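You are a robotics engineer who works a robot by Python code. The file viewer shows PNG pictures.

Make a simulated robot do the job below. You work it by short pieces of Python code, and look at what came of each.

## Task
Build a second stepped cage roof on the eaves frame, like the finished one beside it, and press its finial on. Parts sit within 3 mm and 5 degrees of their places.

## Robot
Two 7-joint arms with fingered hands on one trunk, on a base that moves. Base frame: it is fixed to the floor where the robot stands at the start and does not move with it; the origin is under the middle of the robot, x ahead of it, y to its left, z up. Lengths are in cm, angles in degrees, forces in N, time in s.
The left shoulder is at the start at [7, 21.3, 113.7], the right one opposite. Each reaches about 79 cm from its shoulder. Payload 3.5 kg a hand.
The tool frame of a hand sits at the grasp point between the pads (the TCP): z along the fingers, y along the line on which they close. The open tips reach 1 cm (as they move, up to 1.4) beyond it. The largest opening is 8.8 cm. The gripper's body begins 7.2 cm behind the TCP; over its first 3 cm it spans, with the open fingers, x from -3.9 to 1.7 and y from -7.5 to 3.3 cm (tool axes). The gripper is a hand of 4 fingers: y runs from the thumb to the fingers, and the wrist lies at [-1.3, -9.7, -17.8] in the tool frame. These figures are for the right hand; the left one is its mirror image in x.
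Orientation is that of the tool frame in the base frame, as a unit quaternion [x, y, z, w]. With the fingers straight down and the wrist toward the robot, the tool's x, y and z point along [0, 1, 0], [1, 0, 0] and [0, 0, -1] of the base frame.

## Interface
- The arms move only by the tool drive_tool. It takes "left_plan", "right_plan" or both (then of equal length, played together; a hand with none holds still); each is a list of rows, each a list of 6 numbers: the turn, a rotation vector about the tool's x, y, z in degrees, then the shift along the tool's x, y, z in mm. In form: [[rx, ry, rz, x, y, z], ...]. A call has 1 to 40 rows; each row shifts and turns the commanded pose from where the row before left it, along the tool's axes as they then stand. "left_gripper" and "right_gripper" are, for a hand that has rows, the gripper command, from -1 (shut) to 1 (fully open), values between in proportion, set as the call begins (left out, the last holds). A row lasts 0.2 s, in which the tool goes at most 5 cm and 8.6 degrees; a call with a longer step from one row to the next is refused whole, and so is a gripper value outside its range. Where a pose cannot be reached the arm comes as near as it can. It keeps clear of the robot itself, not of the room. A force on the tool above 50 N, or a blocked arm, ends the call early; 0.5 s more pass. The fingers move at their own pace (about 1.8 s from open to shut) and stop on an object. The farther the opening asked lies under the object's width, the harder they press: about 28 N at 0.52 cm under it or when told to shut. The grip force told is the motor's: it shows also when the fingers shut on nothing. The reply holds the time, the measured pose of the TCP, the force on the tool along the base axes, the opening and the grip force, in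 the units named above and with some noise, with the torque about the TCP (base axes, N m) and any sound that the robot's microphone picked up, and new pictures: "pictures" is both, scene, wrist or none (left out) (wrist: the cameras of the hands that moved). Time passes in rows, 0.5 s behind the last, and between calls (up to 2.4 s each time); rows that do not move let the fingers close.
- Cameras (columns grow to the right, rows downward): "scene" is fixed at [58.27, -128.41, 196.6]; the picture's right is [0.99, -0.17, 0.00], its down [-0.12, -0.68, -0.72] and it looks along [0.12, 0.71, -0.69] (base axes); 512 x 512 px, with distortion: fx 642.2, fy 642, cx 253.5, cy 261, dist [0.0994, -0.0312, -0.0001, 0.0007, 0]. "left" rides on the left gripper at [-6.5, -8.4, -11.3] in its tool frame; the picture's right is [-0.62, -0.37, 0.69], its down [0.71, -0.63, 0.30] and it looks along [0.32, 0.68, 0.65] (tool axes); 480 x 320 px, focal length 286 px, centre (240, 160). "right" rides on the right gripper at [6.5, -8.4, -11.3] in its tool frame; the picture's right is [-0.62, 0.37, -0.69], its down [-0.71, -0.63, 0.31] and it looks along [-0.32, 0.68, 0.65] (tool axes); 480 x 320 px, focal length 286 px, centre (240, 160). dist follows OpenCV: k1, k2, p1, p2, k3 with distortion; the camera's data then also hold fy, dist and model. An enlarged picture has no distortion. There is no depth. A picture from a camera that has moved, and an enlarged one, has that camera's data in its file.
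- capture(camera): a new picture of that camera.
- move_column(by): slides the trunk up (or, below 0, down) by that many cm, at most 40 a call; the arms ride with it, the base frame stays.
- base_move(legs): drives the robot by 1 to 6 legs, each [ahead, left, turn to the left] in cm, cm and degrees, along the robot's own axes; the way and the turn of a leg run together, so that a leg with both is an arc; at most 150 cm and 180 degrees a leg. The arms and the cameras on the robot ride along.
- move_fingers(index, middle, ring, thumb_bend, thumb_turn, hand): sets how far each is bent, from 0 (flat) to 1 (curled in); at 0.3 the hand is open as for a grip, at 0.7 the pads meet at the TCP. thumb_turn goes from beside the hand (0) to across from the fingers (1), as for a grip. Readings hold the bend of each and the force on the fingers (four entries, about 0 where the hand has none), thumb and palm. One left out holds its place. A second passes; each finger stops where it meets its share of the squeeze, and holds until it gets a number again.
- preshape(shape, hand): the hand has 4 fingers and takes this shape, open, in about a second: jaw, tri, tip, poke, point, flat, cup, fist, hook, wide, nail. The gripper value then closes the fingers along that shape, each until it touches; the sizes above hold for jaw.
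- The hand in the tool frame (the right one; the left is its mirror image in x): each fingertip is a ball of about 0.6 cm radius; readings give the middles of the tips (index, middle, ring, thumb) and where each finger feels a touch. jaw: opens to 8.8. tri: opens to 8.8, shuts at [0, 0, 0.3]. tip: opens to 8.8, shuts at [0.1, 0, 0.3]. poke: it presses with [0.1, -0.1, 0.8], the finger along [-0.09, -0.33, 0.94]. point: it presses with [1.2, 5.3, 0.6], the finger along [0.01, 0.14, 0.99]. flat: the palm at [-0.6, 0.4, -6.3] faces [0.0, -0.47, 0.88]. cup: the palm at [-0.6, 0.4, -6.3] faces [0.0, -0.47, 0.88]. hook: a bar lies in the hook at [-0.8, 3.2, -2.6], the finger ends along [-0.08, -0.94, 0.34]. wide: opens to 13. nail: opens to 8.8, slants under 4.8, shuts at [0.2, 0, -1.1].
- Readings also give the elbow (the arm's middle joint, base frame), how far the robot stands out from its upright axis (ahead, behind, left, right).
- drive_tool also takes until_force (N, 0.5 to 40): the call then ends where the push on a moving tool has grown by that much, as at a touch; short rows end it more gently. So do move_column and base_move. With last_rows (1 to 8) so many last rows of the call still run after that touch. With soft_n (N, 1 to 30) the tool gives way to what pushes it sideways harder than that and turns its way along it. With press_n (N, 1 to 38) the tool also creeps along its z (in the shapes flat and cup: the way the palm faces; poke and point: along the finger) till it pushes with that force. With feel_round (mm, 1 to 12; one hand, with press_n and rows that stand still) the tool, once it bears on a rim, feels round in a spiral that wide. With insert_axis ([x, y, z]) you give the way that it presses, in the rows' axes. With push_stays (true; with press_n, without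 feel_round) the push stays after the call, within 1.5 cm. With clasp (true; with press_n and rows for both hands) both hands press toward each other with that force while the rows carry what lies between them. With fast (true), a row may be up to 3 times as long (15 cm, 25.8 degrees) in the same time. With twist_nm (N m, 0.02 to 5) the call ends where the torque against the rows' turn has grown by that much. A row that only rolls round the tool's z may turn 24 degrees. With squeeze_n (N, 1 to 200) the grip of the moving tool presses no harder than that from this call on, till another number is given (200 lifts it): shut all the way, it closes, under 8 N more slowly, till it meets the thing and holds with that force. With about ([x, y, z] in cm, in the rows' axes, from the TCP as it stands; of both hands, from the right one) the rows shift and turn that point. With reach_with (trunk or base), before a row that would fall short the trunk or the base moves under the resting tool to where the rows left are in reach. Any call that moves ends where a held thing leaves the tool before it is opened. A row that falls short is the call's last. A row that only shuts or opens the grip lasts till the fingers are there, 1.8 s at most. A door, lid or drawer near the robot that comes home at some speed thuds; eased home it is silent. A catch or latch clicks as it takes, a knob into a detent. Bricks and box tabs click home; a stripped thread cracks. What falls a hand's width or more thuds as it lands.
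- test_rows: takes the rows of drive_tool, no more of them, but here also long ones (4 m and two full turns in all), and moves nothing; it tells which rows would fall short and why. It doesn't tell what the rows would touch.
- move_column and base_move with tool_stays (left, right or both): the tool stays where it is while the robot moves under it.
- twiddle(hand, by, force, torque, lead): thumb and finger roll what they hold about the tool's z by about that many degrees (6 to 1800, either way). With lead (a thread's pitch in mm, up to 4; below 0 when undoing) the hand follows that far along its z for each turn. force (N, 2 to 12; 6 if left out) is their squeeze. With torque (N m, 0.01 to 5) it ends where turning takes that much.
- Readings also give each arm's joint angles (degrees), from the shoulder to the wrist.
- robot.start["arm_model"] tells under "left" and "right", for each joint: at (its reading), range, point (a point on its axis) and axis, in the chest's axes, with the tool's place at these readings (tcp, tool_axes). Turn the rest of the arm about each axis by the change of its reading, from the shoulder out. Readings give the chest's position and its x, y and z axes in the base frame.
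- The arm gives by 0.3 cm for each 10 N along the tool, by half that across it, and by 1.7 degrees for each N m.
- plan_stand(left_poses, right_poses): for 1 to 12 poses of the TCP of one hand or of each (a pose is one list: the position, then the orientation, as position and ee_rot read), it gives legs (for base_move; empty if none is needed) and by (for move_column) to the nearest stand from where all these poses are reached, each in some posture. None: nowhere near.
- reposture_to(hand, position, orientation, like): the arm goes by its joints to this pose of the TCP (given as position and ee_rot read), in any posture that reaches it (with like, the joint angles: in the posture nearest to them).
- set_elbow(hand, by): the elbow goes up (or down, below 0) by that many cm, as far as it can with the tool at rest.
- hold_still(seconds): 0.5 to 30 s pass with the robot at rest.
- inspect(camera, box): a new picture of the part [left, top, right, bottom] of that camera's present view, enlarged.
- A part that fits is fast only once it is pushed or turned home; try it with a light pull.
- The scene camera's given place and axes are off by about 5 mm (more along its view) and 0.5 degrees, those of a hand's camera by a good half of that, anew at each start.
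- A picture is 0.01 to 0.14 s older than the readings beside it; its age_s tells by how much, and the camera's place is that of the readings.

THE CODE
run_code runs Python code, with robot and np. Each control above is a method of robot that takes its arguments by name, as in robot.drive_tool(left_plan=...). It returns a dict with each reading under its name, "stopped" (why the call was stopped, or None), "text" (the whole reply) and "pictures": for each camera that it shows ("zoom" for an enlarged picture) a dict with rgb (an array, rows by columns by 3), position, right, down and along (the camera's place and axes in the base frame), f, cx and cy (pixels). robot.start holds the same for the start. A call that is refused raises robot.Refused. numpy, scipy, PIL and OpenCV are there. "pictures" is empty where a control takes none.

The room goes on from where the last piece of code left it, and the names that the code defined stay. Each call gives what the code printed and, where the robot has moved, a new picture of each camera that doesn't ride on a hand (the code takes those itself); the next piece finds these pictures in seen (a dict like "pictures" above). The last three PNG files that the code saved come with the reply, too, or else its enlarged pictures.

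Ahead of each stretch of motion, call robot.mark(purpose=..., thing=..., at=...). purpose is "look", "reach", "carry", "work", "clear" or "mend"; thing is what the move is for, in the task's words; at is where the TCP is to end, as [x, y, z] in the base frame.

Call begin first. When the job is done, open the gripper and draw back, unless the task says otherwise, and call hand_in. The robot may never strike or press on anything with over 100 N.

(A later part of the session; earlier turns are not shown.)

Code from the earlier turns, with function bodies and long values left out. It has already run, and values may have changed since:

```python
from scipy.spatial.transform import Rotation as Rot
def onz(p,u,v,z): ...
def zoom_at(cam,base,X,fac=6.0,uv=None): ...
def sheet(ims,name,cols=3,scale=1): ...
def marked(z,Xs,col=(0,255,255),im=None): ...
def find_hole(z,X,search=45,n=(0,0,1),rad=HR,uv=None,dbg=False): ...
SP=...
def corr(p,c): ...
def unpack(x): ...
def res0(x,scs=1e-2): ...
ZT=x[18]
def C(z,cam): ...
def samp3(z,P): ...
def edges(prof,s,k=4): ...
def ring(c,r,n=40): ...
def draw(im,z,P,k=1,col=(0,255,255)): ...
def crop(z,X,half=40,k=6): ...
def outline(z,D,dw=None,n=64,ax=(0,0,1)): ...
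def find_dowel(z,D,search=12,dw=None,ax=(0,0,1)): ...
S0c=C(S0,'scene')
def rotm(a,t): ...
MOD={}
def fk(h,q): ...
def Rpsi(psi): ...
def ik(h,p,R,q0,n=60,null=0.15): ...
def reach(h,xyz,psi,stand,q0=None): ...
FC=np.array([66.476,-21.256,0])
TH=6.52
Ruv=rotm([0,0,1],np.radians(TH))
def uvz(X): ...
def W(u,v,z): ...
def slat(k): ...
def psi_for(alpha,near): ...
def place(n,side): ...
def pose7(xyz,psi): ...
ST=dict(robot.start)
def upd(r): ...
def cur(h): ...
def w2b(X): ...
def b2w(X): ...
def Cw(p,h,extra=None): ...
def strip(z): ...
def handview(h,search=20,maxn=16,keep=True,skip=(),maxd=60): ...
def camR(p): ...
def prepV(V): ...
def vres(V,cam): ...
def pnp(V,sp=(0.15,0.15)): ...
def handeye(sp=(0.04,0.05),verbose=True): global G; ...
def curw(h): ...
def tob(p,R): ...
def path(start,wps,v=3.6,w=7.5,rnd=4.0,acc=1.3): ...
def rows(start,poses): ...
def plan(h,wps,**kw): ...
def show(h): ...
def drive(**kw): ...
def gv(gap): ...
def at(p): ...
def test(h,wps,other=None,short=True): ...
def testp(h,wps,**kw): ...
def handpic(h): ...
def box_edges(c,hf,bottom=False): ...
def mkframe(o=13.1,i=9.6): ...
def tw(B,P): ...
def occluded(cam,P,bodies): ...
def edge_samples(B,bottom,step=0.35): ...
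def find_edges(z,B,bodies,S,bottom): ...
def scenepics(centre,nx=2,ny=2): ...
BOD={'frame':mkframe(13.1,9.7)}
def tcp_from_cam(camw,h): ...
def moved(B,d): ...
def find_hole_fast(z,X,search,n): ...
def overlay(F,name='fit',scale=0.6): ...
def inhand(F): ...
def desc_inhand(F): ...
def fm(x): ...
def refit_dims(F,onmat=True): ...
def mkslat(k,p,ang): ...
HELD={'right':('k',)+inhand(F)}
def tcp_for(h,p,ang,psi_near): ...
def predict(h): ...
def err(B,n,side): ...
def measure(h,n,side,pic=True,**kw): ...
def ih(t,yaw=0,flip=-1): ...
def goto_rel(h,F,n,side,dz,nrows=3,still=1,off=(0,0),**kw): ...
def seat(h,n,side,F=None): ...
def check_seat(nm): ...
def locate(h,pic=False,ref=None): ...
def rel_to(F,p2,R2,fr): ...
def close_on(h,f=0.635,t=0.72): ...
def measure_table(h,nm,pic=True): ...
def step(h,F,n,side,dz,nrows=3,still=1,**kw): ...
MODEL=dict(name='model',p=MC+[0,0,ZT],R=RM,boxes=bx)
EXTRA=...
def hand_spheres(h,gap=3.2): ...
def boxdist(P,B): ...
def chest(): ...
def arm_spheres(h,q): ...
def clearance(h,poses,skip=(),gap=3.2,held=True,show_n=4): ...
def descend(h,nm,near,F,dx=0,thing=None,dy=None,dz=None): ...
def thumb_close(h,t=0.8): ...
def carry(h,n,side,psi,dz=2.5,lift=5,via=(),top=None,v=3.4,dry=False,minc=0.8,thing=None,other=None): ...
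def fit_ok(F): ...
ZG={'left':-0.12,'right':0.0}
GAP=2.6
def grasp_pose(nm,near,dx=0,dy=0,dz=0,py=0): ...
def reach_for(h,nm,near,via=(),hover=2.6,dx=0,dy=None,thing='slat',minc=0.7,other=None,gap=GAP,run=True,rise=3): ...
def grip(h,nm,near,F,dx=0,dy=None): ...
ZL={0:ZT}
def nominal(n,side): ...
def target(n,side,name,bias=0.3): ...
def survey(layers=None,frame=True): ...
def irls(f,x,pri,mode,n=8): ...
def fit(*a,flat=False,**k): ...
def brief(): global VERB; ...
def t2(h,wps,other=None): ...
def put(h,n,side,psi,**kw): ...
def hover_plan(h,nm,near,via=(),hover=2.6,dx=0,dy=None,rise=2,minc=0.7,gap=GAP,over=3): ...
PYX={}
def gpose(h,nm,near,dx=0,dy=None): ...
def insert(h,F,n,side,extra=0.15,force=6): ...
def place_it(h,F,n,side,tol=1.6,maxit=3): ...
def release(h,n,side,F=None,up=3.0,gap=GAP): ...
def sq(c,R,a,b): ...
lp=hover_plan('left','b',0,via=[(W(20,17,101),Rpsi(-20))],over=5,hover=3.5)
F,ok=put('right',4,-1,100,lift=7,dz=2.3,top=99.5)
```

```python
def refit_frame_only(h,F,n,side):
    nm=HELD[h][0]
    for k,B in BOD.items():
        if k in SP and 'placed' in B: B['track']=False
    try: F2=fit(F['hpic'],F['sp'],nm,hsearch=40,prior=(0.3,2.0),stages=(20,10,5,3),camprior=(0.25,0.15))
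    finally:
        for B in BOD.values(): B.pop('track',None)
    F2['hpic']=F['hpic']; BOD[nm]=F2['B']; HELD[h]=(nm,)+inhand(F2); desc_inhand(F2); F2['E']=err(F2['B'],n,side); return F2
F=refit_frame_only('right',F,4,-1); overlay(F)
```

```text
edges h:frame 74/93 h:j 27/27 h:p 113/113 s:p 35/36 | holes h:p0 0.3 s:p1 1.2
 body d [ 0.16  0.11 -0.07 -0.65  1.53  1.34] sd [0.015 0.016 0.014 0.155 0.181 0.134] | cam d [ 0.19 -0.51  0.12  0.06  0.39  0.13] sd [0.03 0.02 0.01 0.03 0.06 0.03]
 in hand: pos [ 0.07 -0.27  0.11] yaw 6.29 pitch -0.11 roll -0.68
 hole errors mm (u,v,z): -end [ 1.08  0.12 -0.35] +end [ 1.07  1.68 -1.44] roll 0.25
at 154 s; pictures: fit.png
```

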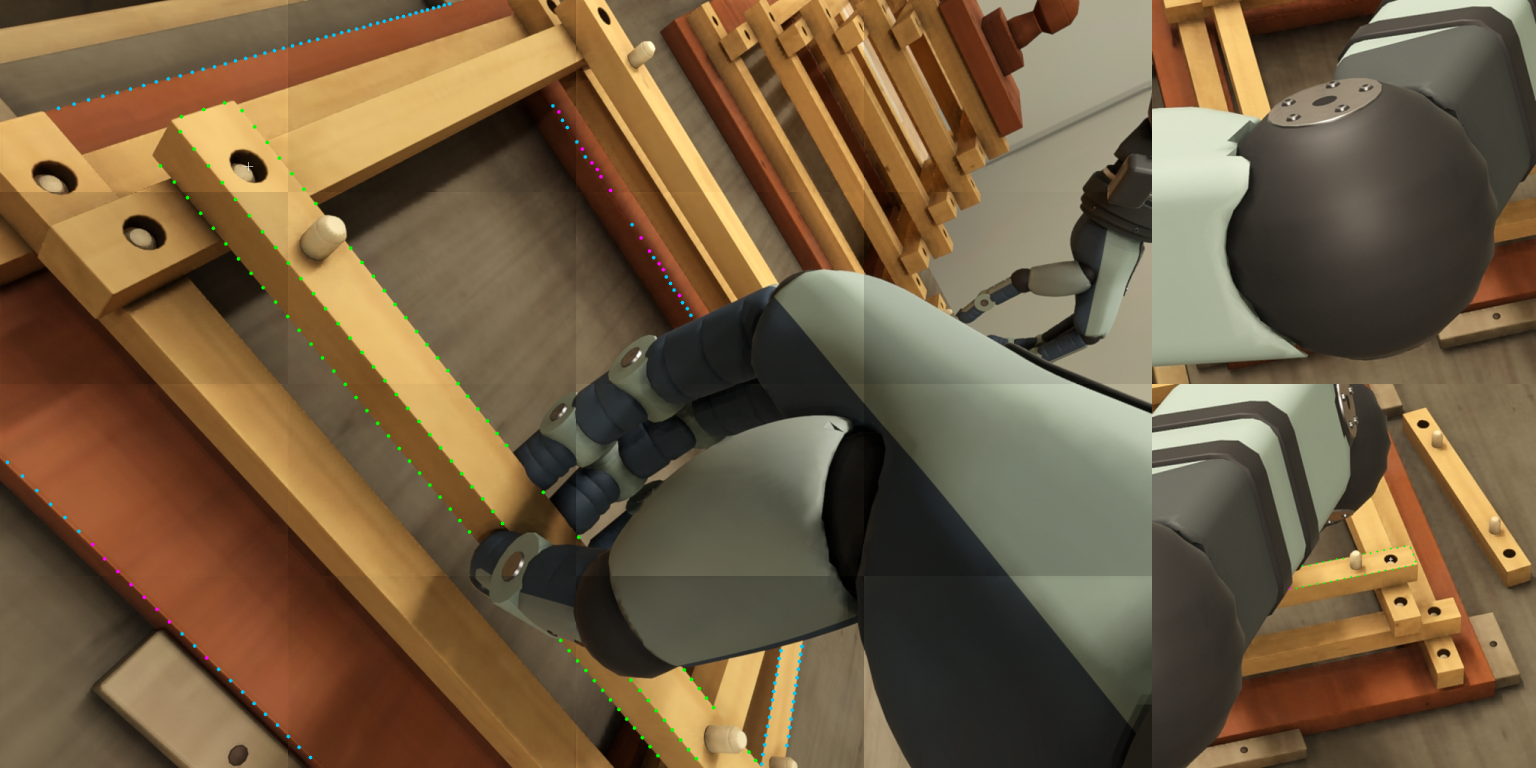

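```python
def place_it(h,F,n,side,tol=1.6,maxit=3):
    for it in range(maxit):
        prev=HELD[h][2].copy()
        F=step(h,F,n,side,1.25,nrows=3 if it==0 else 2)
        e=10*np.linalg.norm(F['E'][:,:2],axis=1).max(); dr=np.degrees(Rot.from_matrix(prev.T@HELD[h][2]).magnitude())
        print(' worst %.2f mm, grip drift %.2f deg'%(e,dr))
        if not fit_ok(F): print('poor fit'); return F,False
        if e<tol and F['E'][:,2].min()>0.93: break
    else: return F,False
    F=insert(h,F,n,side); ok=fit_ok(F) and F['E'][:,2].mean()<0.12 and F['E'][:,2].max()<0.25 and abs(F['E'][:,:2]).max()<0.25
    print(' SEATED' if ok else ' NOT SEATED'); return F,ok
release('right',4,-1,F)
rp=hover_plan('right','l',10,via=[(W(15,-18,100),Rpsi(55))])
if rp:
    robot.mark(purpose='reach',thing='second slat of layer 5',at=at(gpose('right','l',10)[0]))
    drive(right_plan=rp); show('right')
    survey()
    F=locate('left'); g=gpose('left','b',0); _=clearance('left',[curw('left'),g],skip=('b',),gap=GAP)
```

```text
right t 156.5 uvz [ 0.06 -8.28 97.98] psi 103.02 tilt [-0.21 -0.14] F [0.0, -0.4, 0.0] T [0.0, -0.02, 0.0] gap 2.61 grip 0.0 ff [0.0, 0.0, 0.1, 0.0, 0.1, 0.0] 
   q [121.8, 34.8, 58.3, 112.7, 29.5, -28.3, -95.7] stop: None
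right l (17, 'every row is in reach')
 clear: wall (1.2, 'pip', 15); l (1.8, 'thumb', 15); p (2.7, 'tip', 0); i (4.6, 'tip', 3) of 16
 clear: wall (1.2, 'pip', 6); n (6.4, 't4', 6); q (11.2, 'tip', 6); cleats (13.3, 'thumb', 0); cleats (13.3, 'cam', 6) of 7
right t 160.7 uvz [ 29.99 -25.86  92.81] psi 13.88 tilt [-0.2  0.3] F [-0.1, 0.7, 0.2] T [-0.02, -0.02, 0.03] gap 2.61 grip 0.0 ff [0.1, 0.1, 0.0, 0.0, 0.0, 0.1] 
   q [103.6, 20.7, 51.9, 50.6, 36.9, -11.7, -53.4] stop: None
 frame [-0.02 -0.01] mm 0.04 deg 159 205
 placed k (1, -1) [None, None]
 placed h (1, 1) [None, None]
 placed c (2, -1) [None, None]
 placed f (2, 1) [[-0.65, 0.29], None]
 placed i (3, 1) [None, None]
 placed m (3, -1) [None, None]
 placed p (4, -1) [None, None]
 placed e (4, 1) [[-0.75, 0.22], [-0.71, -0.36]]
 edges h:b 83/83 h:d 48/48 | holes h:b0 0.2 h:b1 0.3 h:d0 0.4
 body d [0. 0. 0. 0. 0. 0.] sd [0.3 0.3 0.3 1.  1.  1. ] | cam d [-0.1   0.01  0.01  0.03 -0.   -0.02] sd [0.02 0.02 0.01 0.06 0.08 0.03]
 tcp by vision [24.25 39.67 93.7 ] psi 2.80 tilt [-0.07 -0.23]
 clear: d (0.6, 'tip2', 1); model (2.2, 'arm', 1); model (2.5, 'cam', 1); model (3.5, 't3', 1) of 2
at 161 s; pictures: scene, 1437_zoom.png, 1438_zoom.png, 1439_zoom.png
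```

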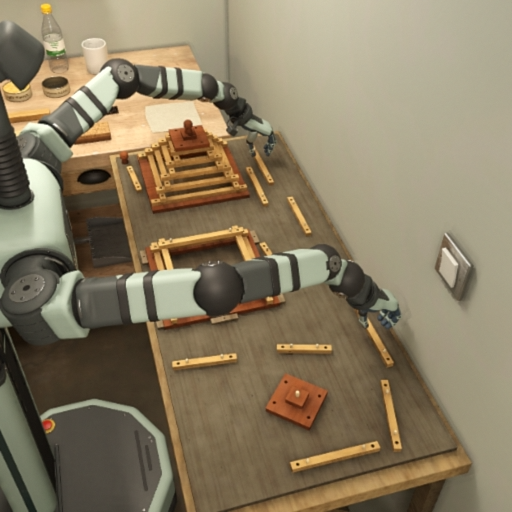

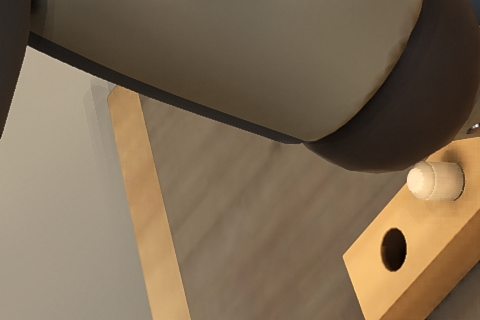

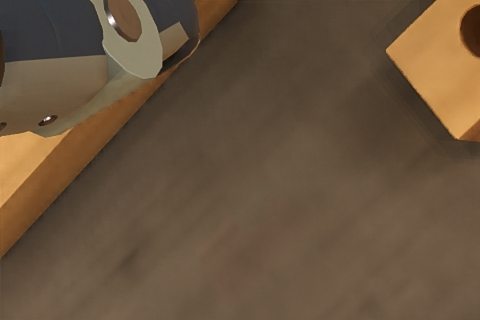

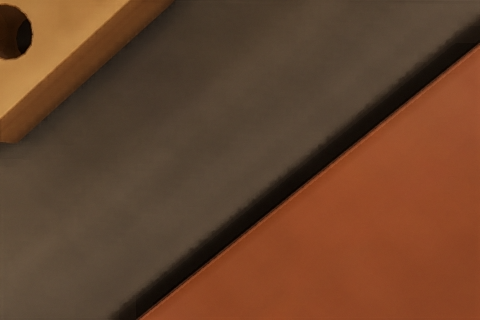

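```python
import io,contextlib
def quiet(f,*a,**k):
    with contextlib.redirect_stdout(io.StringIO()): return f(*a,**k)
def measure(h,n,side,pic=True,**kw):
    predict(h); nm=HELD[h][0]; quiet(survey,[n-2,n-1,n],frame=False); hp=handpic(h); B=BOD[nm]
    sp=[Cw(zoom_at('scene',S0c,X),'scene') for X in tw(B,B['holes']*0.7)]
    kw.setdefault('camprior',(0.25,0.15))
    F=fit(hp,sp,nm,**kw); F['hpic']=hp; BOD[nm]=F['B']; HELD[h]=(nm,)+inhand(F); desc_inhand(F); F['E']=err(F['B'],n,side)
    if pic: overlay(F)
    return F
F=locate('right')
robot.mark(purpose='reach',thing='first slat of layer 5',at=at(gpose('right','l',10)[0]))
F=grip('right','l',10,F)
```

```text
edges h:l 73/73 | holes h:l0 0.1
 body d [0. 0. 0. 0. 0. 0.] sd [0.3 0.3 0.3 1.  1.  1. ] | cam d [ 0.03  0.06 -0.06 -0.01 -0.02  0.04] sd [0.06 0.05 0.04 0.17 0.17 0.07]
 tcp by vision [ 30.13 -25.9   92.88] psi 14.05 tilt [-0.12  0.29]
right t 161.8 uvz [ 29.76 -25.84  90.27] psi 14.13 tilt [-0.28 -0.36] F [-0.3, 1.2, 0.6] T [0.01, 0.0, 0.0] gap 2.61 grip 0.0 ff [0.0, 0.1, 0.0, 0.0, 0.1, 0.0] 
   q [101.1, 20.6, 51.2, 50.9, 34.8, -9.7, -53.0] stop: None
right t 164.0 uvz [ 29.76 -25.85  90.28] psi 13.96 tilt [-0.28 -0.36] F [0.2, 0.3, -0.4] T [0.02, 0.01, -0.04] gap 1.02 grip 7.9 ff [4.5, 1.4, 1.2, 0.0, 7.2, 0.0] 
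   q [101.1, 20.6, 51.2, 50.9, 34.8, -9.7, -53.0] stop: None
   [[0.48, 1.02, 0.45], [-0.93, 0.84, 0.3], [-2.28, 0.73, -0.06], [0.02, -1.3, 0.18]] [0.66, 0.67, 0.69, 0.64, 1.0]
 edges h:l 102/102 s:l 28/28 s:l 48/48 | holes h:l0 0.4 s:l1 0.1
 body d [-0.13  0.06 -0.09  0.    0.36 -2.1 ] sd [0.035 0.069 0.088 0.239 0.197 0.124] | cam d [-0.06 -0.05 -0.09  0.02  0.06 -0.05] sd [0.08 0.05 0.08 0.13 0.14 0.09]
 in hand: pos [ 0.09 -0.35  0.06] yaw 8.53 pitch -0.28 roll 0.15
at 164 s; pictures: scene, fit.png
```

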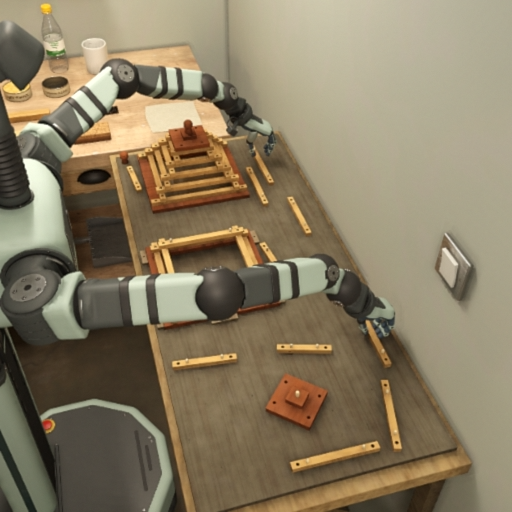

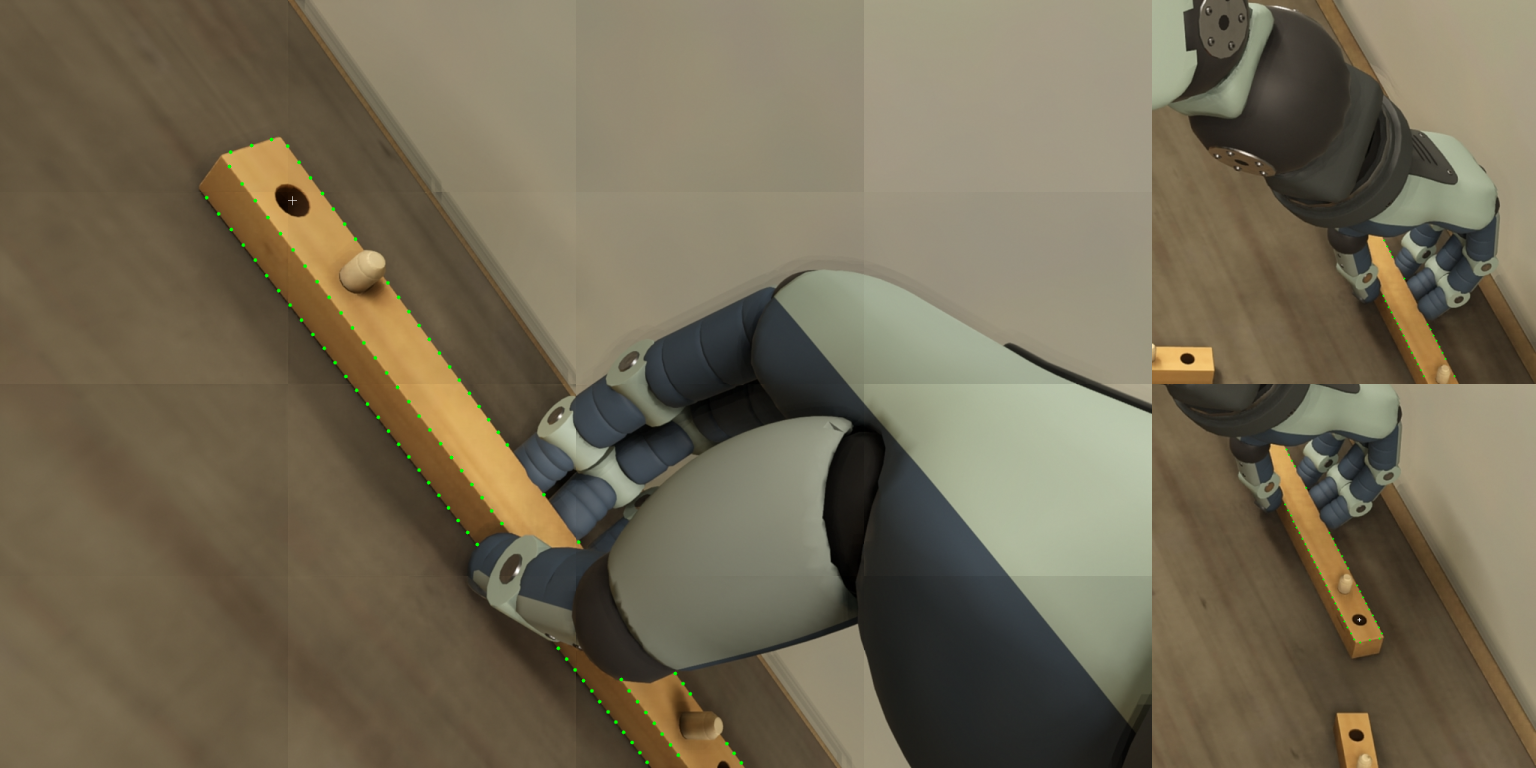

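```python
F,ok=put('right',5,-1,14,lift=7,dz=2.3,top=101,via=[(W(12,-12,101),Rpsi(15))])
```

```text
(20, 'every row is in reach')
 clear: p (1.2, 'load', 17); e (1.2, 'load', 17); wall (1.7, 'pip', 0); m (2.7, 'load', 17) of 18
right t 169.1 uvz [-6.77  0.12 98.56] psi 15.27 tilt [0.23 0.11] F [0.7, 0.5, -0.1] T [-0.01, 0.02, 0.03] gap 0.98 grip 8.1 ff [4.4, 1.4, 1.5, 0.0, 7.0, 0.1] 
   q [135.9, -6.5, 76.0, 131.7, 69.4, 7.1, 39.5] stop: None
   [[0.48, 1.02, 0.45], [-0.91, 0.98, 0.35], [-2.28, 0.73, -0.06], [0.02, -1.3, 0.18]] [0.66, 0.67, 0.7, 0.64, 1.0]
 edges h:frame 75/75 h:k 67/67 h:h 10/10 h:f 44/44 h:i 57/57 h:m 83/86 h:p 5/5 h:e 104/104 h:j 23/23 h:l 97/97 s:l 62/63 s:l 69/70 | holes h:i1 0.6 h:m1 2.6 h:e0 0.3 h:l0 0.3 s:l1 0.1 s:l1 0.2
 body d [ 0.02  0.02  0.13 -1.39 -0.54  1.74] sd [0.004 0.005 0.008 0.046 0.159 0.029] | cam d [ 0.09 -0.2  -0.04 -0.01  0.13 -0.06] sd [0.01 0.01 0.   0.01 0.02 0.01]
 in hand: pos [ 0.08 -0.43 -0.06] yaw 6.92 pitch 1.15 roll -0.05
 hole errors mm (u,v,z): -end [ 3.46  1.6  24.14] +end [-1.14  1.48 21.09] roll 0.41
 move [ 0.26  1.12  1.63 -1.77 -1.36 10.13]
right t 170.0 uvz [-6.99 -0.03 97.56] psi 13.55 tilt [0.12 1.07] F [-0.4, -0.7, 0.1] T [0.01, 0.02, 0.0] gap 0.98 grip 7.8 ff [4.4, 1.4, 1.5, 0.0, 7.0, 0.1] 
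   q [135.1, -7.8, 75.1, 132.2, 69.5, 8.5, 43.0] stop: None
   [[0.48, 1.02, 0.45], [-0.91, 0.98, 0.35], [-2.28, 0.73, -0.06], [0.02, -1.3, 0.18]] [0.66, 0.67, 0.7, 0.64, 1.0]
 edges h:frame 76/76 h:k 68/68 h:h 10/10 h:f 40/40 h:i 53/60 h:m 85/88 h:p 4/5 h:e 107/108 h:j 21/21 h:l 97/99 s:l 60/60 s:l 68/68 | holes h:i1 0.5 h:m1 2.6 h:e0 0.3 h:l0 0.3 s:l1 0.0 s:l1 0.1
 body d [ 0.14  0.11  0.12 -0.    0.15  0.13] sd [0.003 0.005 0.007 0.044 0.16  0.029] | cam d [ 0.09 -0.12  0.01 -0.01  0.19 -0.02] sd [0.01 0.   0.   0.01 0.02 0.01]
 in hand: pos [ 0.07 -0.44 -0.07] yaw 6.92 pitch 1.13 roll -0.07
 hole errors mm (u,v,z): -end [-0.72  0.94 13.76] +end [-0.5   0.94 13.55] roll 0.28
 worst 1.18 mm, grip drift 0.02 deg
right t 172.0 uvz [-6.9  -0.09 96.17] psi 13.64 tilt [-0.37  1.02] F [-0.8, 0.2, 1.0] T [0.0, 0.0, 0.03] gap 1.05 grip 8.0 ff [4.7, 1.6, 1.1, 0.0, 7.4, 0.0] 
   q [133.3, -8.8, 73.0, 132.2, 68.8, 10.8, 43.5] stop: None
 edges h:frame 62/72 h:k 69/69 h:h 10/10 h:f 34/40 h:i 61/65 h:m 85/85 h:p 5/7 h:e 102/107 h:j 9/9 h:l 96/98 s:l 59/59 s:l 66/66 | holes h:i1 0.7 h:e0 1.4 h:l0 1.1 s:l1 0.3 s:l1 0.3 h:m1 7.4
 body d [ 0.1   0.06  0.12  0.4  -0.99  0.27] sd [0.003 0.005 0.007 0.048 0.174 0.03 ] | cam d [-0.07 -0.22  0.05  0.17 -0.03  0.06] sd [0.01 0.01 0.   0.01 0.02 0.01]
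 in hand: pos [ 0.05 -0.44 -0.08] yaw 6.53 pitch 0.76 roll -1.28
 hole errors mm (u,v,z): -end [ 0.14  0.01 -0.37] +end [-0.27  0.01  0.2 ] roll 0.99
 SEATED
at 172 s; pictures: scene, fit.png
```

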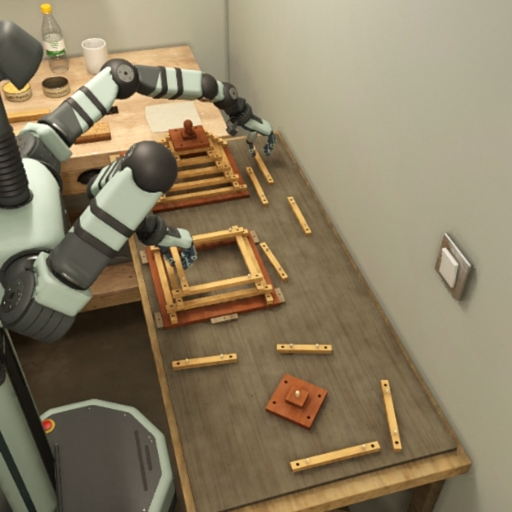

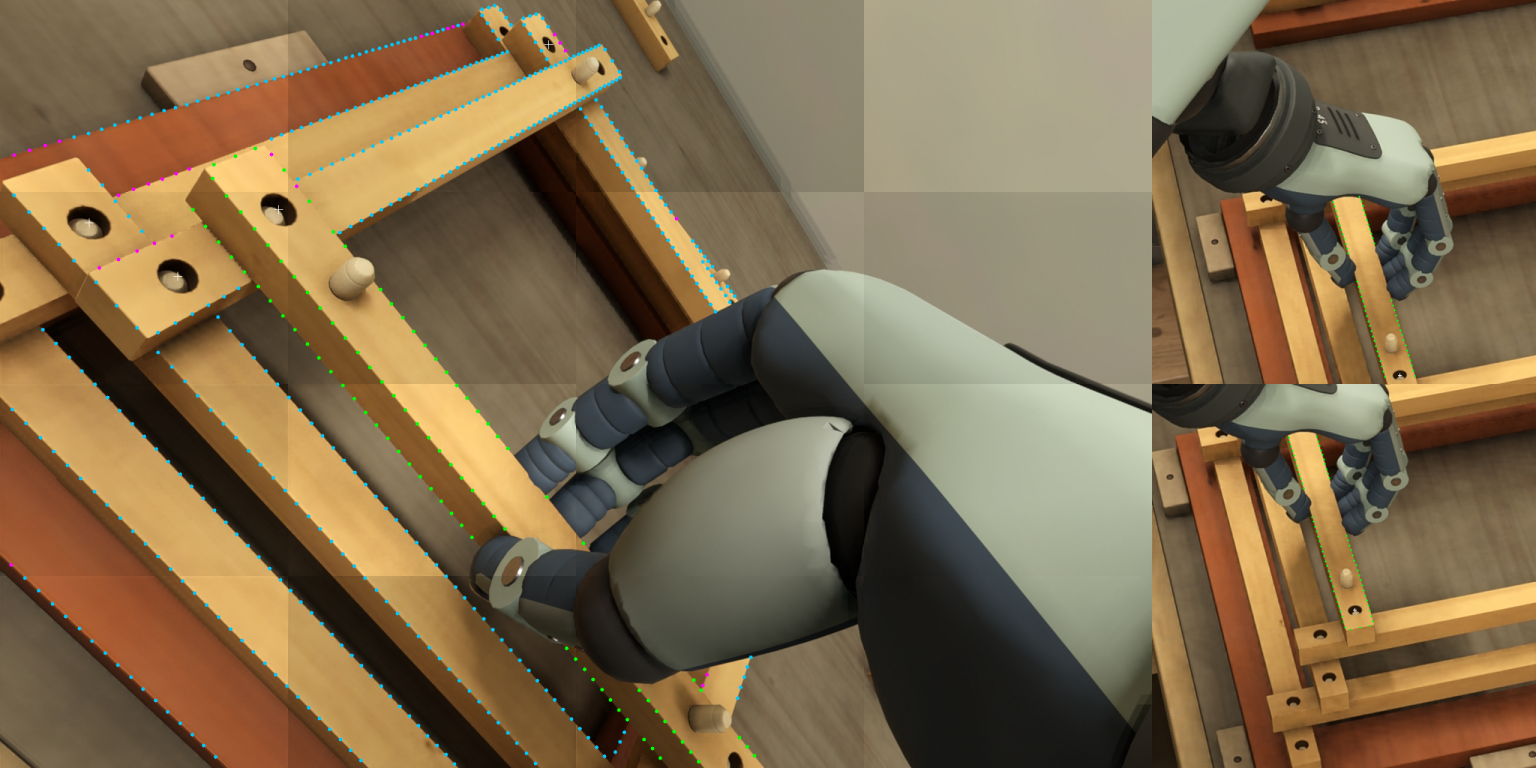

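```python
release('right',5,-1,F)
for py in (6.5,0,-4):
    PYX['r']=py
    rp=hover_plan('right','r',90,via=[(W(3,-18,101),Rpsi(50))])
    if rp: break
print(py)
```

```text
right t 174.5 uvz [-6.91 -0.11 99.13] psi 13.64 tilt [-0.37  1.02] F [1.1, -0.3, 0.2] T [0.0, -0.01, 0.0] gap 2.63 grip 0.1 ff [0.1, 0.0, 0.0, 0.1, 0.0, 0.0] 
   q [137.1, -5.2, 76.6, 132.1, 68.9, 5.4, 40.8] stop: None
right r (20, 'right hand would fall short: row 19 (row 19: the arm is stretched; short by 1.1 cm and 0.0 degrees; the last pose is in reach with the trunk moved by -5.0 cm; with reach_with the robot looks for a place from which the rows are in reach)')
 clear: r (1.8, 'thumb', 19); l (2.7, 'thumb', 0); cap (3.6, 'tip', 14); p (4.3, 'thumb', 3) of 20
 clear: cap (3.0, 'dip', 6); q (8.7, 'tip', 6); n (13.4, 'dip', 0); o (16.9, 'dip', 0); wall (18.4, 'wrist', 6) of 7
BAD []
right r (20, 'every row is in reach')
 clear: r (1.8, 'thumb', 19); l (2.7, 'thumb', 0); cap (3.6, 'tip', 14); p (4.3, 'thumb', 3) of 20
 clear: cap (3.1, 'dip', 6); q (8.4, 'dip', 6); n (13.5, 'dip', 0); o (17.0, 'dip', 0); wall (19.5, 'wrist', 6) of 7
0
at 175 s; pictures: scene
```

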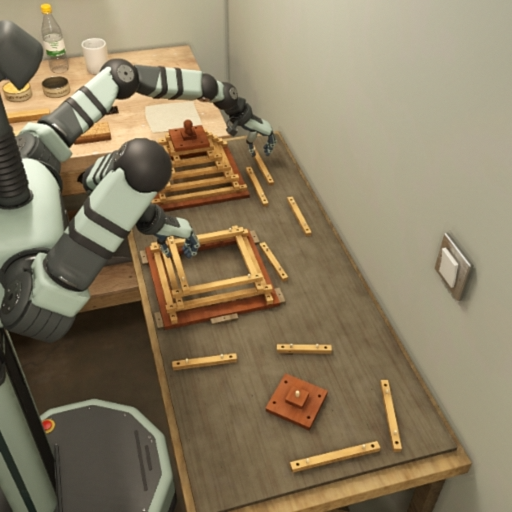

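```python
def margin(h,g):
    cp,cR=chest(); best=None
    for q0 in (ST[h+'_joint angles'],MOD[h]['at']):
        q,e,mg,_=ik(h,cR.T@(g[0]-cp),cR.T@g[1],q0)
        if best is None or e<best[1]-0.05: best=(q,e,mg)
    return best[0].round(0),round(best[1],2),round(best[2],1)
for py in(0,-3): PYX['r']=py; print(py,margin('right',gpose('right','r',90)))
PYX['r']=-2
rp=hover_plan('right','r',90,via=[(W(3,-18,101),Rpsi(50))])
if rp:
    robot.mark(purpose='reach',thing='slat of layer 6',at=at(gpose('right','r',90)[0]))
    drive(right_plan=rp); show('right')
    survey()
    F=locate('left')
    robot.mark(purpose='reach',thing='second slat of layer 5',at=at(gpose('left','b',0)[0]))
    F=grip('left','b',0,F)
```

```text
0 (array([  93.,   43.,   28.,   23.,    2.,  -93., -126.]), np.float64(0.0), np.float64(20.6))
-3 (array([  97.,   44.,   27.,   28.,    7.,  -89., -128.]), np.float64(0.0), np.float64(25.7))
right r (20, 'every row is in reach')
 clear: r (1.8, 'thumb', 19); l (2.7, 'thumb', 0); cap (3.6, 'tip', 14); p (4.3, 'thumb', 3) of 20
 clear: cap (3.1, 'dip', 6); q (8.3, 'dip', 6); n (13.5, 'dip', 0); o (17.1, 'dip', 0); wall (19.8, 'wrist', 4) of 7
right t 179.8 uvz [ 11.3  -50.87  92.89] psi 93.59 tilt [-0.01  0.46] F [0.3, -0.3, -0.4] T [0.0, 0.02, 0.04] gap 2.65 grip 0.0 ff [0.0, 0.0, 0.1, 0.0, 0.0, 0.0] 
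   q [101.2, 41.3, 24.1, 26.8, 26.6, -92.8, -144.9] stop: None
 frame [-0.12 -0.09] mm 0.03 deg 333 361
 placed k (1, -1) [[-0.23, 0.22], None]
 placed h (1, 1) [[-0.24, -0.29], None]
 placed c (2, -1) [[0.08, 0.01], [0.06, -0.31]]
 placed f (2, 1) [[-0.58, 0.06], None]
 placed i (3, 1) [[0.35, -0.59], None]
 placed m (3, -1) [[0.37, -0.37], None]
 placed p (4, -1) [[0.39, -0.62], [0.37, -0.37]]
 placed e (4, 1) [[-0.88, -0.42], [-0.8, -0.4]]
 placed l (5, -1) [[-1.08, 161.2], [0.1, -162.78]]
 edges h:b 83/83 h:d 48/48 | holes h:b0 0.2 h:b1 0.3 h:d0 0.3
 body d [0. 0. 0. 0. 0. 0.] sd [0.3 0.3 0.3 1.  1.  1. ] | cam d [-0.01  0.02 -0.05  0.02  0.11  0.02] sd [0.02 0.02 0.01 0.06 0.08 0.03]
 tcp by vision [24.19 39.61 93.78] psi 2.79 tilt [-0.11 -0.19]
left t 181.1 uvz [24.18 39.41 90.42] psi 2.75 tilt [0.32 0.17] F [-0.8, -0.2, -0.1] T [-0.01, 0.01, -0.05] gap 2.47 grip 0.0 ff [0.1, 0.0, 0.0, 0.1, 0.0, 0.0] 
   q [110.0, 40.6, 27.0, 55.6, 14.5, -21.7, -54.0] stop: None
left t 182.9 uvz [24.19 39.42 90.44] psi 2.75 tilt [0.4  0.25] F [-0.6, -0.4, 0.1] T [0.04, -0.01, -0.01] gap 1.21 grip 8.0 ff [4.9, 0.3, 1.7, 0.0, 7.1, 0.1] 
   q [110.1, 40.6, 27.0, 55.6, 14.5, -21.7, -54.0] stop: None
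   [[-0.46, 1.09, 0.38], [0.86, 1.07, 0.22], [2.24, 0.8, 0.06], [-0.05, -1.06, 0.21]] [0.65, 0.66, 0.68, 0.65, 1.0]
 edges h:d 51/52 h:b 115/117 s:b 62/64 s:b 62/64 | holes h:d0 0.6 h:b0 1.1 h:b1 0.9 s:b1 0.2 s:b1 0.2
 body d [-0.14 -0.08  0.06 -0.2   1.93  2.03] sd [0.007 0.013 0.016 0.087 0.187 0.05 ] | cam d [-0.05 -0.03  0.    0.07 -0.17  0.06] sd [0.03 0.02 0.02 0.08 0.11 0.05]
 in hand: pos [-0.04 -0.17 -0.01] yaw -7.03 pitch 0.03 roll 2.13
at 183 s; pictures: scene, fit.png
```

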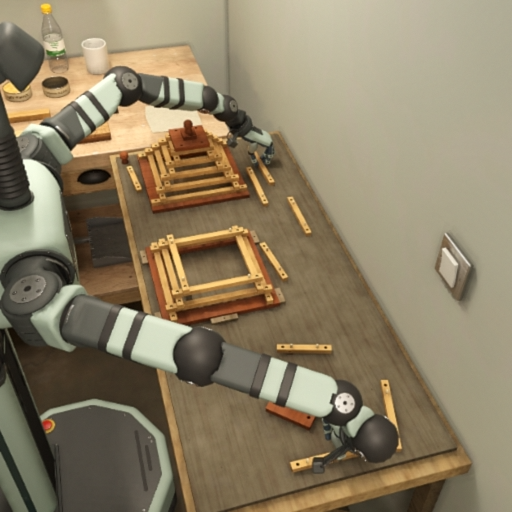

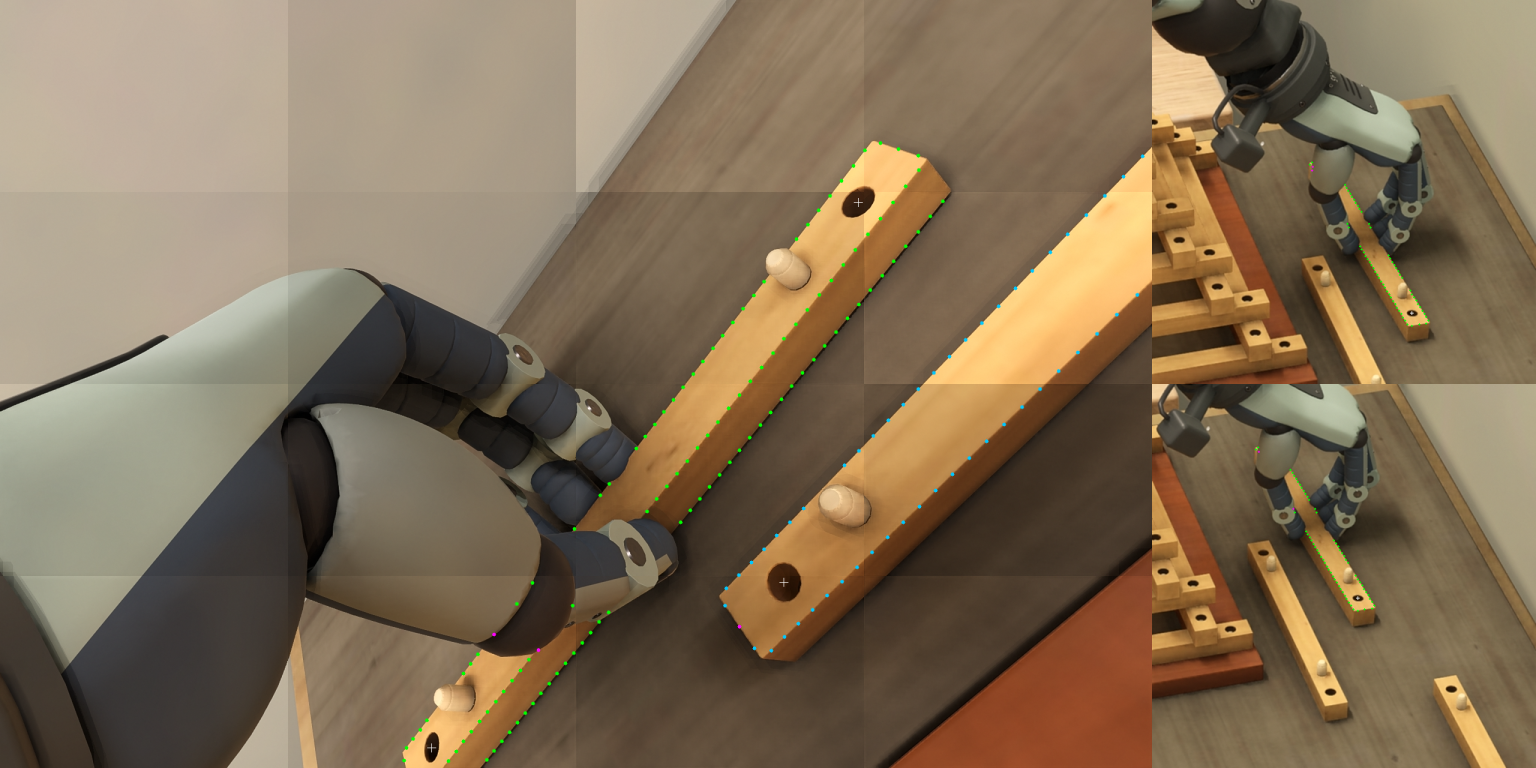

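```python
def survey(layers=None,frame=True):
    """re-measure the frame and placed slats in the scene camera"""
    if frame:
        Ff=fit(None,scenepics(FC+[0,0,ZT]),'frame',stages=(8,6,3),prior=(0.1,0.2),verbose=False,flat=True); B=Ff['B']; B['placed']=(0,0); BOD['frame']=B
        print(' frame',(10*uvz(B['p'])[:2]).round(2),'mm %.2f deg'%(np.degrees(np.arctan2(B['R'][1,0],B['R'][0,0]))-TH))
    for nm,B in sorted([kv for kv in BOD.items() if 'placed' in kv[1] and kv[0] in SP],key=lambda kv:kv[1]['placed']):
        if layers and B['placed'][0] not in layers: continue
        n,side=B['placed']; N=mkslat(nm,*nominal(n,side)); Hn=tw(N,N['holes']); Hc=tw(B,B['holes']); Hc[:,2]=ZL[n]; got=[]
        if np.linalg.norm(Hc[0]-Hn[0])>3: Hc=Hc[::-1].copy()
        for i,X in enumerate(Hc):
            if occluded(S0c['position'],X+[0,0,.03]+0.3*np.array([[0,0,0],[1,0,0],[-1,0,0],[0,1,0],[0,-1,0]]),[b for b in BOD.values() if b is not B]).any(): got.append(None); continue
            z=Cw(zoom_at('scene',S0c,X),'scene'); d=find_hole_fast(z,X,6,(0,0,1))
            got.append(onz(z,*d['uv'],X[2]) if d and d['inl']>=32 else None)
        e=N['R'][:,0]; H2=Hc.copy()
        for i in(0,1):
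            if got[i] is not None: H2[i]=got[i]
            elif got[1-i] is not None: H2[i]=Hc[i]+e*((got[1-i]-Hc[1-i])@e)
        B2=mkslat(nm,H2.mean(0),np.degrees(np.arctan2(*(H2[1]-H2[0])[1::-1]))); B2['placed']=(n,side); BOD[nm]=B2
        print(' placed',nm,(n,side),[None if g is None else (10*(g-Hn[i])@Ruv)[:2].round(2).tolist() for i,g in enumerate(got)])
F,ok=put('left',5,1,0,lift=8,dz=2.3,top=101,via=[(W(22,16,101),Rpsi(0))])
```

```text
(20, 'every row is in reach')
 clear: p (1.2, 'load', 17); e (1.2, 'load', 17); i (2.7, 'load', 17); d (2.7, 'thumb', 0) of 18
left t 187.9 uvz [ 7.28 -0.02 98.6 ] psi -0.17 tilt [1.62 0.16] F [0.5, 0.3, 0.5] T [-0.01, 0.01, -0.01] gap 1.05 grip 7.6 ff [4.8, 0.6, 1.2, 0.0, 6.4, 0.0] 
   q [135.9, 9.7, 50.6, 118.2, 48.2, 11.3, 6.2] stop: None
   [[-0.46, 1.09, 0.38], [0.91, 1.04, 0.28], [2.29, 0.67, -0.02], [-0.02, -1.1, 0.21]] [0.65, 0.66, 0.7, 0.65, 1.0]
 edges h:frame 20/20 h:h 7/7 h:c 11/11 h:i 45/45 h:p 34/34 h:e 4/4 h:j 21/21 h:b 117/117 s:b 72/72 s:b 73/73 | holes h:j1 0.4 h:b1 1.0 s:b1 0.1 s:b1 0.1
 body d [-0.05  0.08 -0.11 -8.53  0.89 -3.51] sd [0.004 0.004 0.008 0.046 0.158 0.032] | cam d [ 0.02  0.06 -0.05  0.03 -0.02  0.1 ] sd [0.01 0.01 0.01 0.02 0.02 0.02]
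 in hand: pos [-0.   -0.17  0.05] yaw -3.80 pitch 8.48 roll 3.35
 hole errors mm (u,v,z): -end [-6.38  0.02 33.28] +end [ 3.04 -1.97  9.4 ] roll -2.16
 move [-1.39  8.74 -3.26 -1.05  0.84  8.64]
left t 189.2 uvz [ 7.39 -0.17 97.72] psi 3.06 tilt [2.96 8.98] F [-0.1, -0.4, -0.7] T [0.01, -0.03, -0.01] gap 1.06 grip 7.9 ff [4.7, 1.1, 1.1, 0.0, 6.5, 0.0] 
   q [135.2, -0.3, 51.4, 115.0, 57.0, 10.0, 12.8] stop: None
   [[-0.49, 1.06, 0.3], [0.88, 1.09, 0.2], [2.29, 0.67, -0.02], [-0.02, -1.1, 0.21]] [0.65, 0.66, 0.7, 0.65, 1.0]
 edges h:frame 15/15 h:h 9/9 h:c 25/25 h:i 47/48 h:p 29/29 h:e 6/6 h:d 59/59 h:g 3/3 h:j 25/26 h:b 104/116 s:b 57/59 s:b 62/64 | holes h:b0 0.9 h:b1 1.5 s:b1 0.0 s:b1 0.2 h:d1 0.1
 body d [-0.04  0.15  0.02 -0.04 -0.4   0.23] sd [0.003 0.003 0.005 0.035 0.162 0.028] | cam d [-0.02  0.23  0.01 -0.03  0.02  0.03] sd [0.01 0.01 0.01 0.02 0.02 0.02]
 in hand: pos [ 0.01 -0.19  0.03] yaw -3.96 pitch 8.49 roll 3.06
 hole errors mm (u,v,z): -end [ 0.76  0.27 13.07] +end [ 0.02  0.26 13.04] roll 0.52
 worst 0.81 mm, grip drift 0.33 deg
left t 191.1 uvz [ 7.41 -0.18 96.48] psi 2.60 tilt [2.59 9.03] F [-0.3, 0.4, 3.0] T [0.01, 0.01, -0.02] gap 1.06 grip 7.8 ff [4.4, 0.8, 2.3, 0.0, 7.2, 0.0] 
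   q [133.3, -0.9, 50.1, 114.4, 56.0, 11.5, 12.1] stop: None
 edges h:frame 17/17 h:h 9/9 h:c 16/16 h:i 11/11 h:p 36/36 h:e 4/4 h:d 54/54 h:j 49/49 h:b 91/117 s:b 54/56 s:b 61/63 | holes h:d1 0.3 h:j1 0.2 h:b0 0.4 h:b1 0.8 s:b1 0.0 s:b1 0.2
 body d [ 0.05  0.16 -0.05 -0.23  0.21  0.  ] sd [0.003 0.003 0.006 0.036 0.169 0.027] | cam d [ 0.06  0.1   0.03 -0.02  0.01 -0.01] sd [0.01 0.01 0.01 0.02 0.02 0.02]
 in hand: pos [-0.   -0.23 -0.01] yaw -3.99 pitch 8.70 roll 3.35
 hole errors mm (u,v,z): -end [0.48 0.21 0.12] +end [0.54 0.21 0.09] roll -0.24
 NOT SEATED
at 191 s; pictures: scene, fit.png
```

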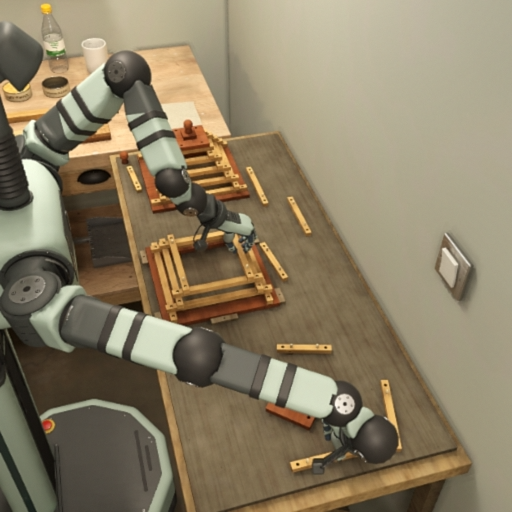

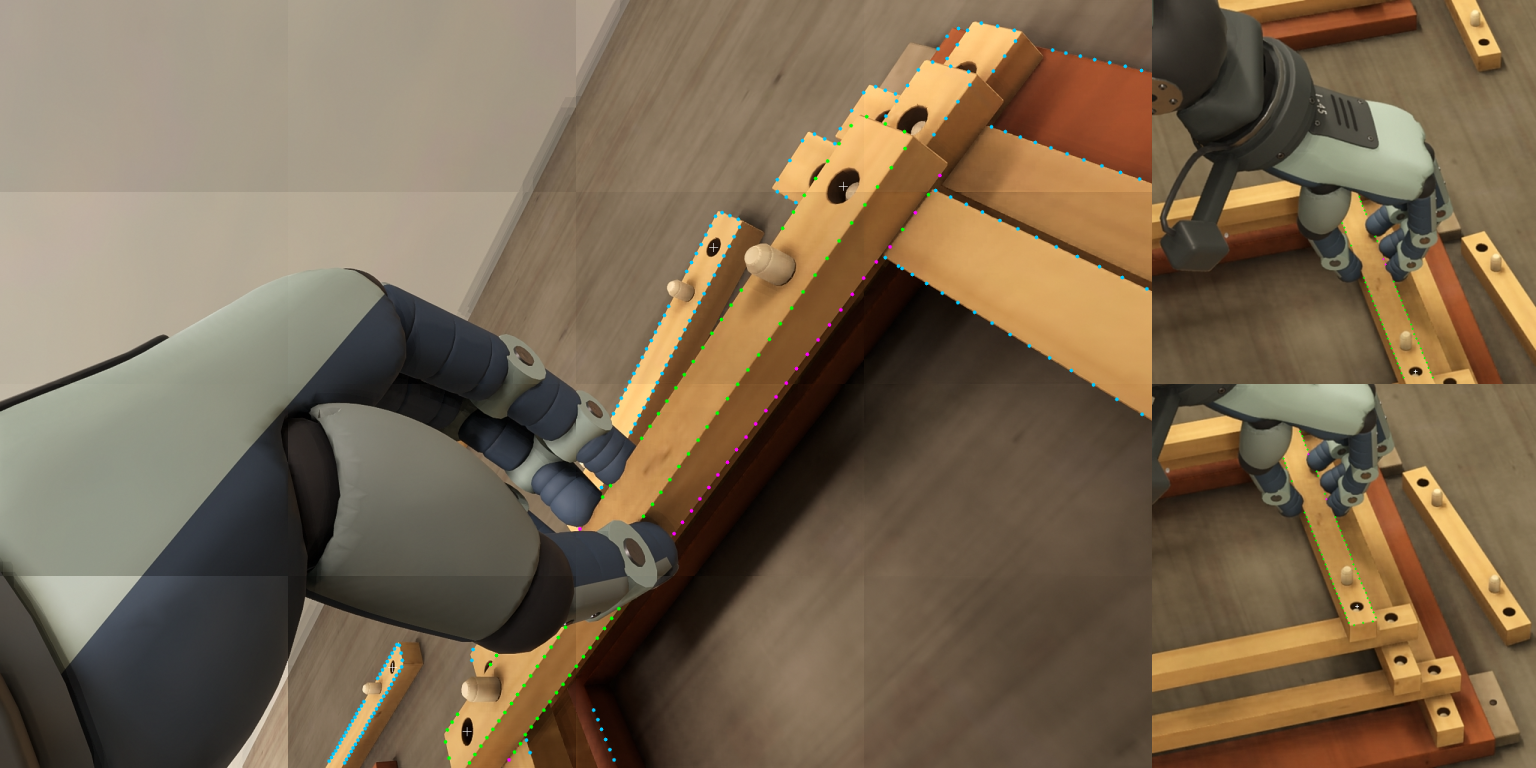

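```python
ZG={'left':-0.16,'right':-0.08}
def fit_ok(F):
    own=[(e[0],(abs(r)<2.5).sum(),len(r)) for e,r in zip(F['EO'],F['rs']) if e[2]]
    hg=sum(o[1] for o in own if o[0]=='h'); hn=sum(o[2] for o in own if o[0]=='h')
    return hg>0.75*hn and hg>=30
def grip(h,nm,near,F,dx=0,dy=None):
    gp,gR=gpose(h,nm,near,dx,dy); d=F['tcp'][0][2]-gp[2]
    n=max(3,int(np.ceil(d/1.1))+1); fr=np.sin(np.arange(1,n+1)/n*np.pi/2)
    drive(**{h+'_plan':rel_to(F,gp,gR,fr)+[[0.]*6]},squeeze_n=8); show(h)
    ff=ST[h+'_finger forces']
    if max(ff)>3: print('touching',ST.get(h+'_touch')); return None
    F=locate(h); dzz=F['tcp'][0][2]-gp[2]
    dn=-0.8 if max(ff)>0.5 else (float(np.clip(10*dzz,0,2.5)) if dzz>0.05 else 0.)
    drive(**{h+'_plan':[[0,0,0,0,0,dn]]+[[0.]*6]*5,h+'_gripper':gv(0.75)},squeeze_n=8); show(h); print('  trim',round(dn,1),ST[h+'_fingertips'],ST[h+'_bend'])
    return measure_table(h,nm)
release('left',5,1,F)
for py,dx,dy in((-8,0,None),(0,0,None),(-8,0,0.15),(-4,-1,0.15)):
    PYX['d']=py; g=gpose('left','d',0,dx=dx,dy=dy); print(py,dx,end=''); _=clearance('left',[(W(22,18,102),Rpsi(-10)),(g[0]+[0,0,8],g[1]),g],skip=('d',),gap=GAP)
```

```text
left t 193.6 uvz [ 7.49 -0.04 99.44] psi 2.61 tilt [2.51 9.11] F [-0.3, 0.0, 0.4] T [0.01, -0.04, 0.0] gap 2.42 grip 0.1 ff [0.1, 0.1, 0.0, 0.0, 0.0, 0.0] 
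   q [137.4, 0.9, 51.9, 114.6, 56.5, 7.1, 10.4] stop: None
-8 0 clear: model (0.1, 'tip2', 2); g (6.5, 'pip', 2); wall (8.8, 'pip', 0); cleats (13.6, 'thumb', 0) of 3
0 0 clear: model (-0.0, 'tip2', 2); g (6.9, 'pip', 2); wall (8.8, 'pip', 0); i (12.8, 'cam', 2) of 3
-8 0 clear: model (0.2, 'tip2', 2); g (6.4, 'pip', 2); wall (8.8, 'pip', 0); cleats (13.6, 'thumb', 0) of 3
-4 -1 clear: model (-0.1, 'tip2', 2); g (5.8, 'pip', 2); wall (8.8, 'pip', 0); i (12.5, 'cam', 2) of 3
at 194 s; pictures: scene
```

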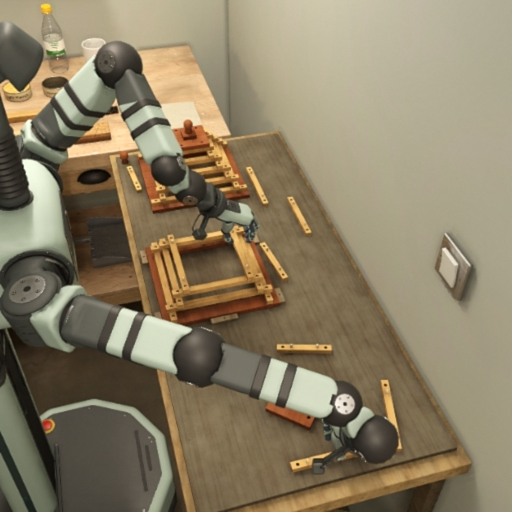

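```python
PYX['d']=-8
g=gpose('left','d',0,dx=1.4,dy=0.1); _=clearance('left',[(g[0]+[0,0,8],g[1]),g],skip=('d',),gap=2.42)
lp=hover_plan('left','d',0,dx=1.4,dy=0.1,via=[(W(19,16,101),Rpsi(0))],over=4,gap=2.42)
if lp:
    robot.mark(purpose='reach',thing='first slat of layer 6',at=at(g[0]))
    drive(left_plan=lp); show('left'); survey([3,4,5],frame=False)
    F=locate('left'); r_=clearance('left',[curw('left'),g],skip=('d',),gap=2.42)
    if min(x[0] for x in r_.values())>0.3: F=grip('left','d',0,F,dx=1.4,dy=0.1)
```

```text
clear: model (0.2, 'tip2', 1); g (7.7, 'pip', 1); wall (10.7, 'pip', 0); h (15.0, 'cam', 1) of 2
left d (15, 'every row is in reach')
 clear: model (1.5, 't3', 14); d (1.7, 'tip', 14); b (2.9, 'thumb', 0); e (4.9, 'thumb', 3) of 15
 clear: model (0.2, 'tip2', 6); g (7.7, 'pip', 6); wall (10.7, 'pip', 3); frame (13.6, 'thumb', 0); h (13.8, 'thumb', 0) of 7
left t 197.7 uvz [20.37 31.81 92.55] psi -1.30 tilt [-0.16  0.  ] F [-0.5, 0.4, -0.4] T [0.03, 0.02, 0.03] gap 2.42 grip 0.1 ff [0.0, 0.1, 0.0, 0.0, 0.0, 0.0] 
   q [122.8, 43.7, 27.1, 80.7, 21.1, -9.1, -53.6] stop: None
 placed m (3, -1) [[0.43, -0.33], None]
 placed i (3, 1) [[0.44, -0.56], None]
 placed p (4, -1) [[0.73, -0.57], [0.73, -0.24]]
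 placed e (4, 1) [[0.42, -0.35], [0.48, -0.19]]
 placed l (5, -1) [[0.43, -0.61], [0.26, -0.75]]
 placed b (5, 1) [[0.96, 0.06], [0.74, 0.1]]
 edges h:d 77/77 h:g 22/22 | holes h:d0 0.3 h:d1 0.3 h:g0 0.2
 body d [0. 0. 0. 0. 0. 0.] sd [0.3 0.3 0.3 1.  1.  1. ] | cam d [-0.12 -0.01  0.11 -0.02 -0.03  0.1 ] sd [0.03 0.02 0.01 0.04 0.1  0.02]
 tcp by vision [20.36 31.8  92.57] psi -1.26 tilt [-0.04 -0.07]
 clear: model (0.2, 'tip2', 1); g (7.7, 'pip', 1); wall (10.7, 'pip', 0); h (15.0, 'cam', 1) of 2
at 198 s; pictures: scene, 1735_zoom.png, 1736_zoom.png, 1737_zoom.png
```

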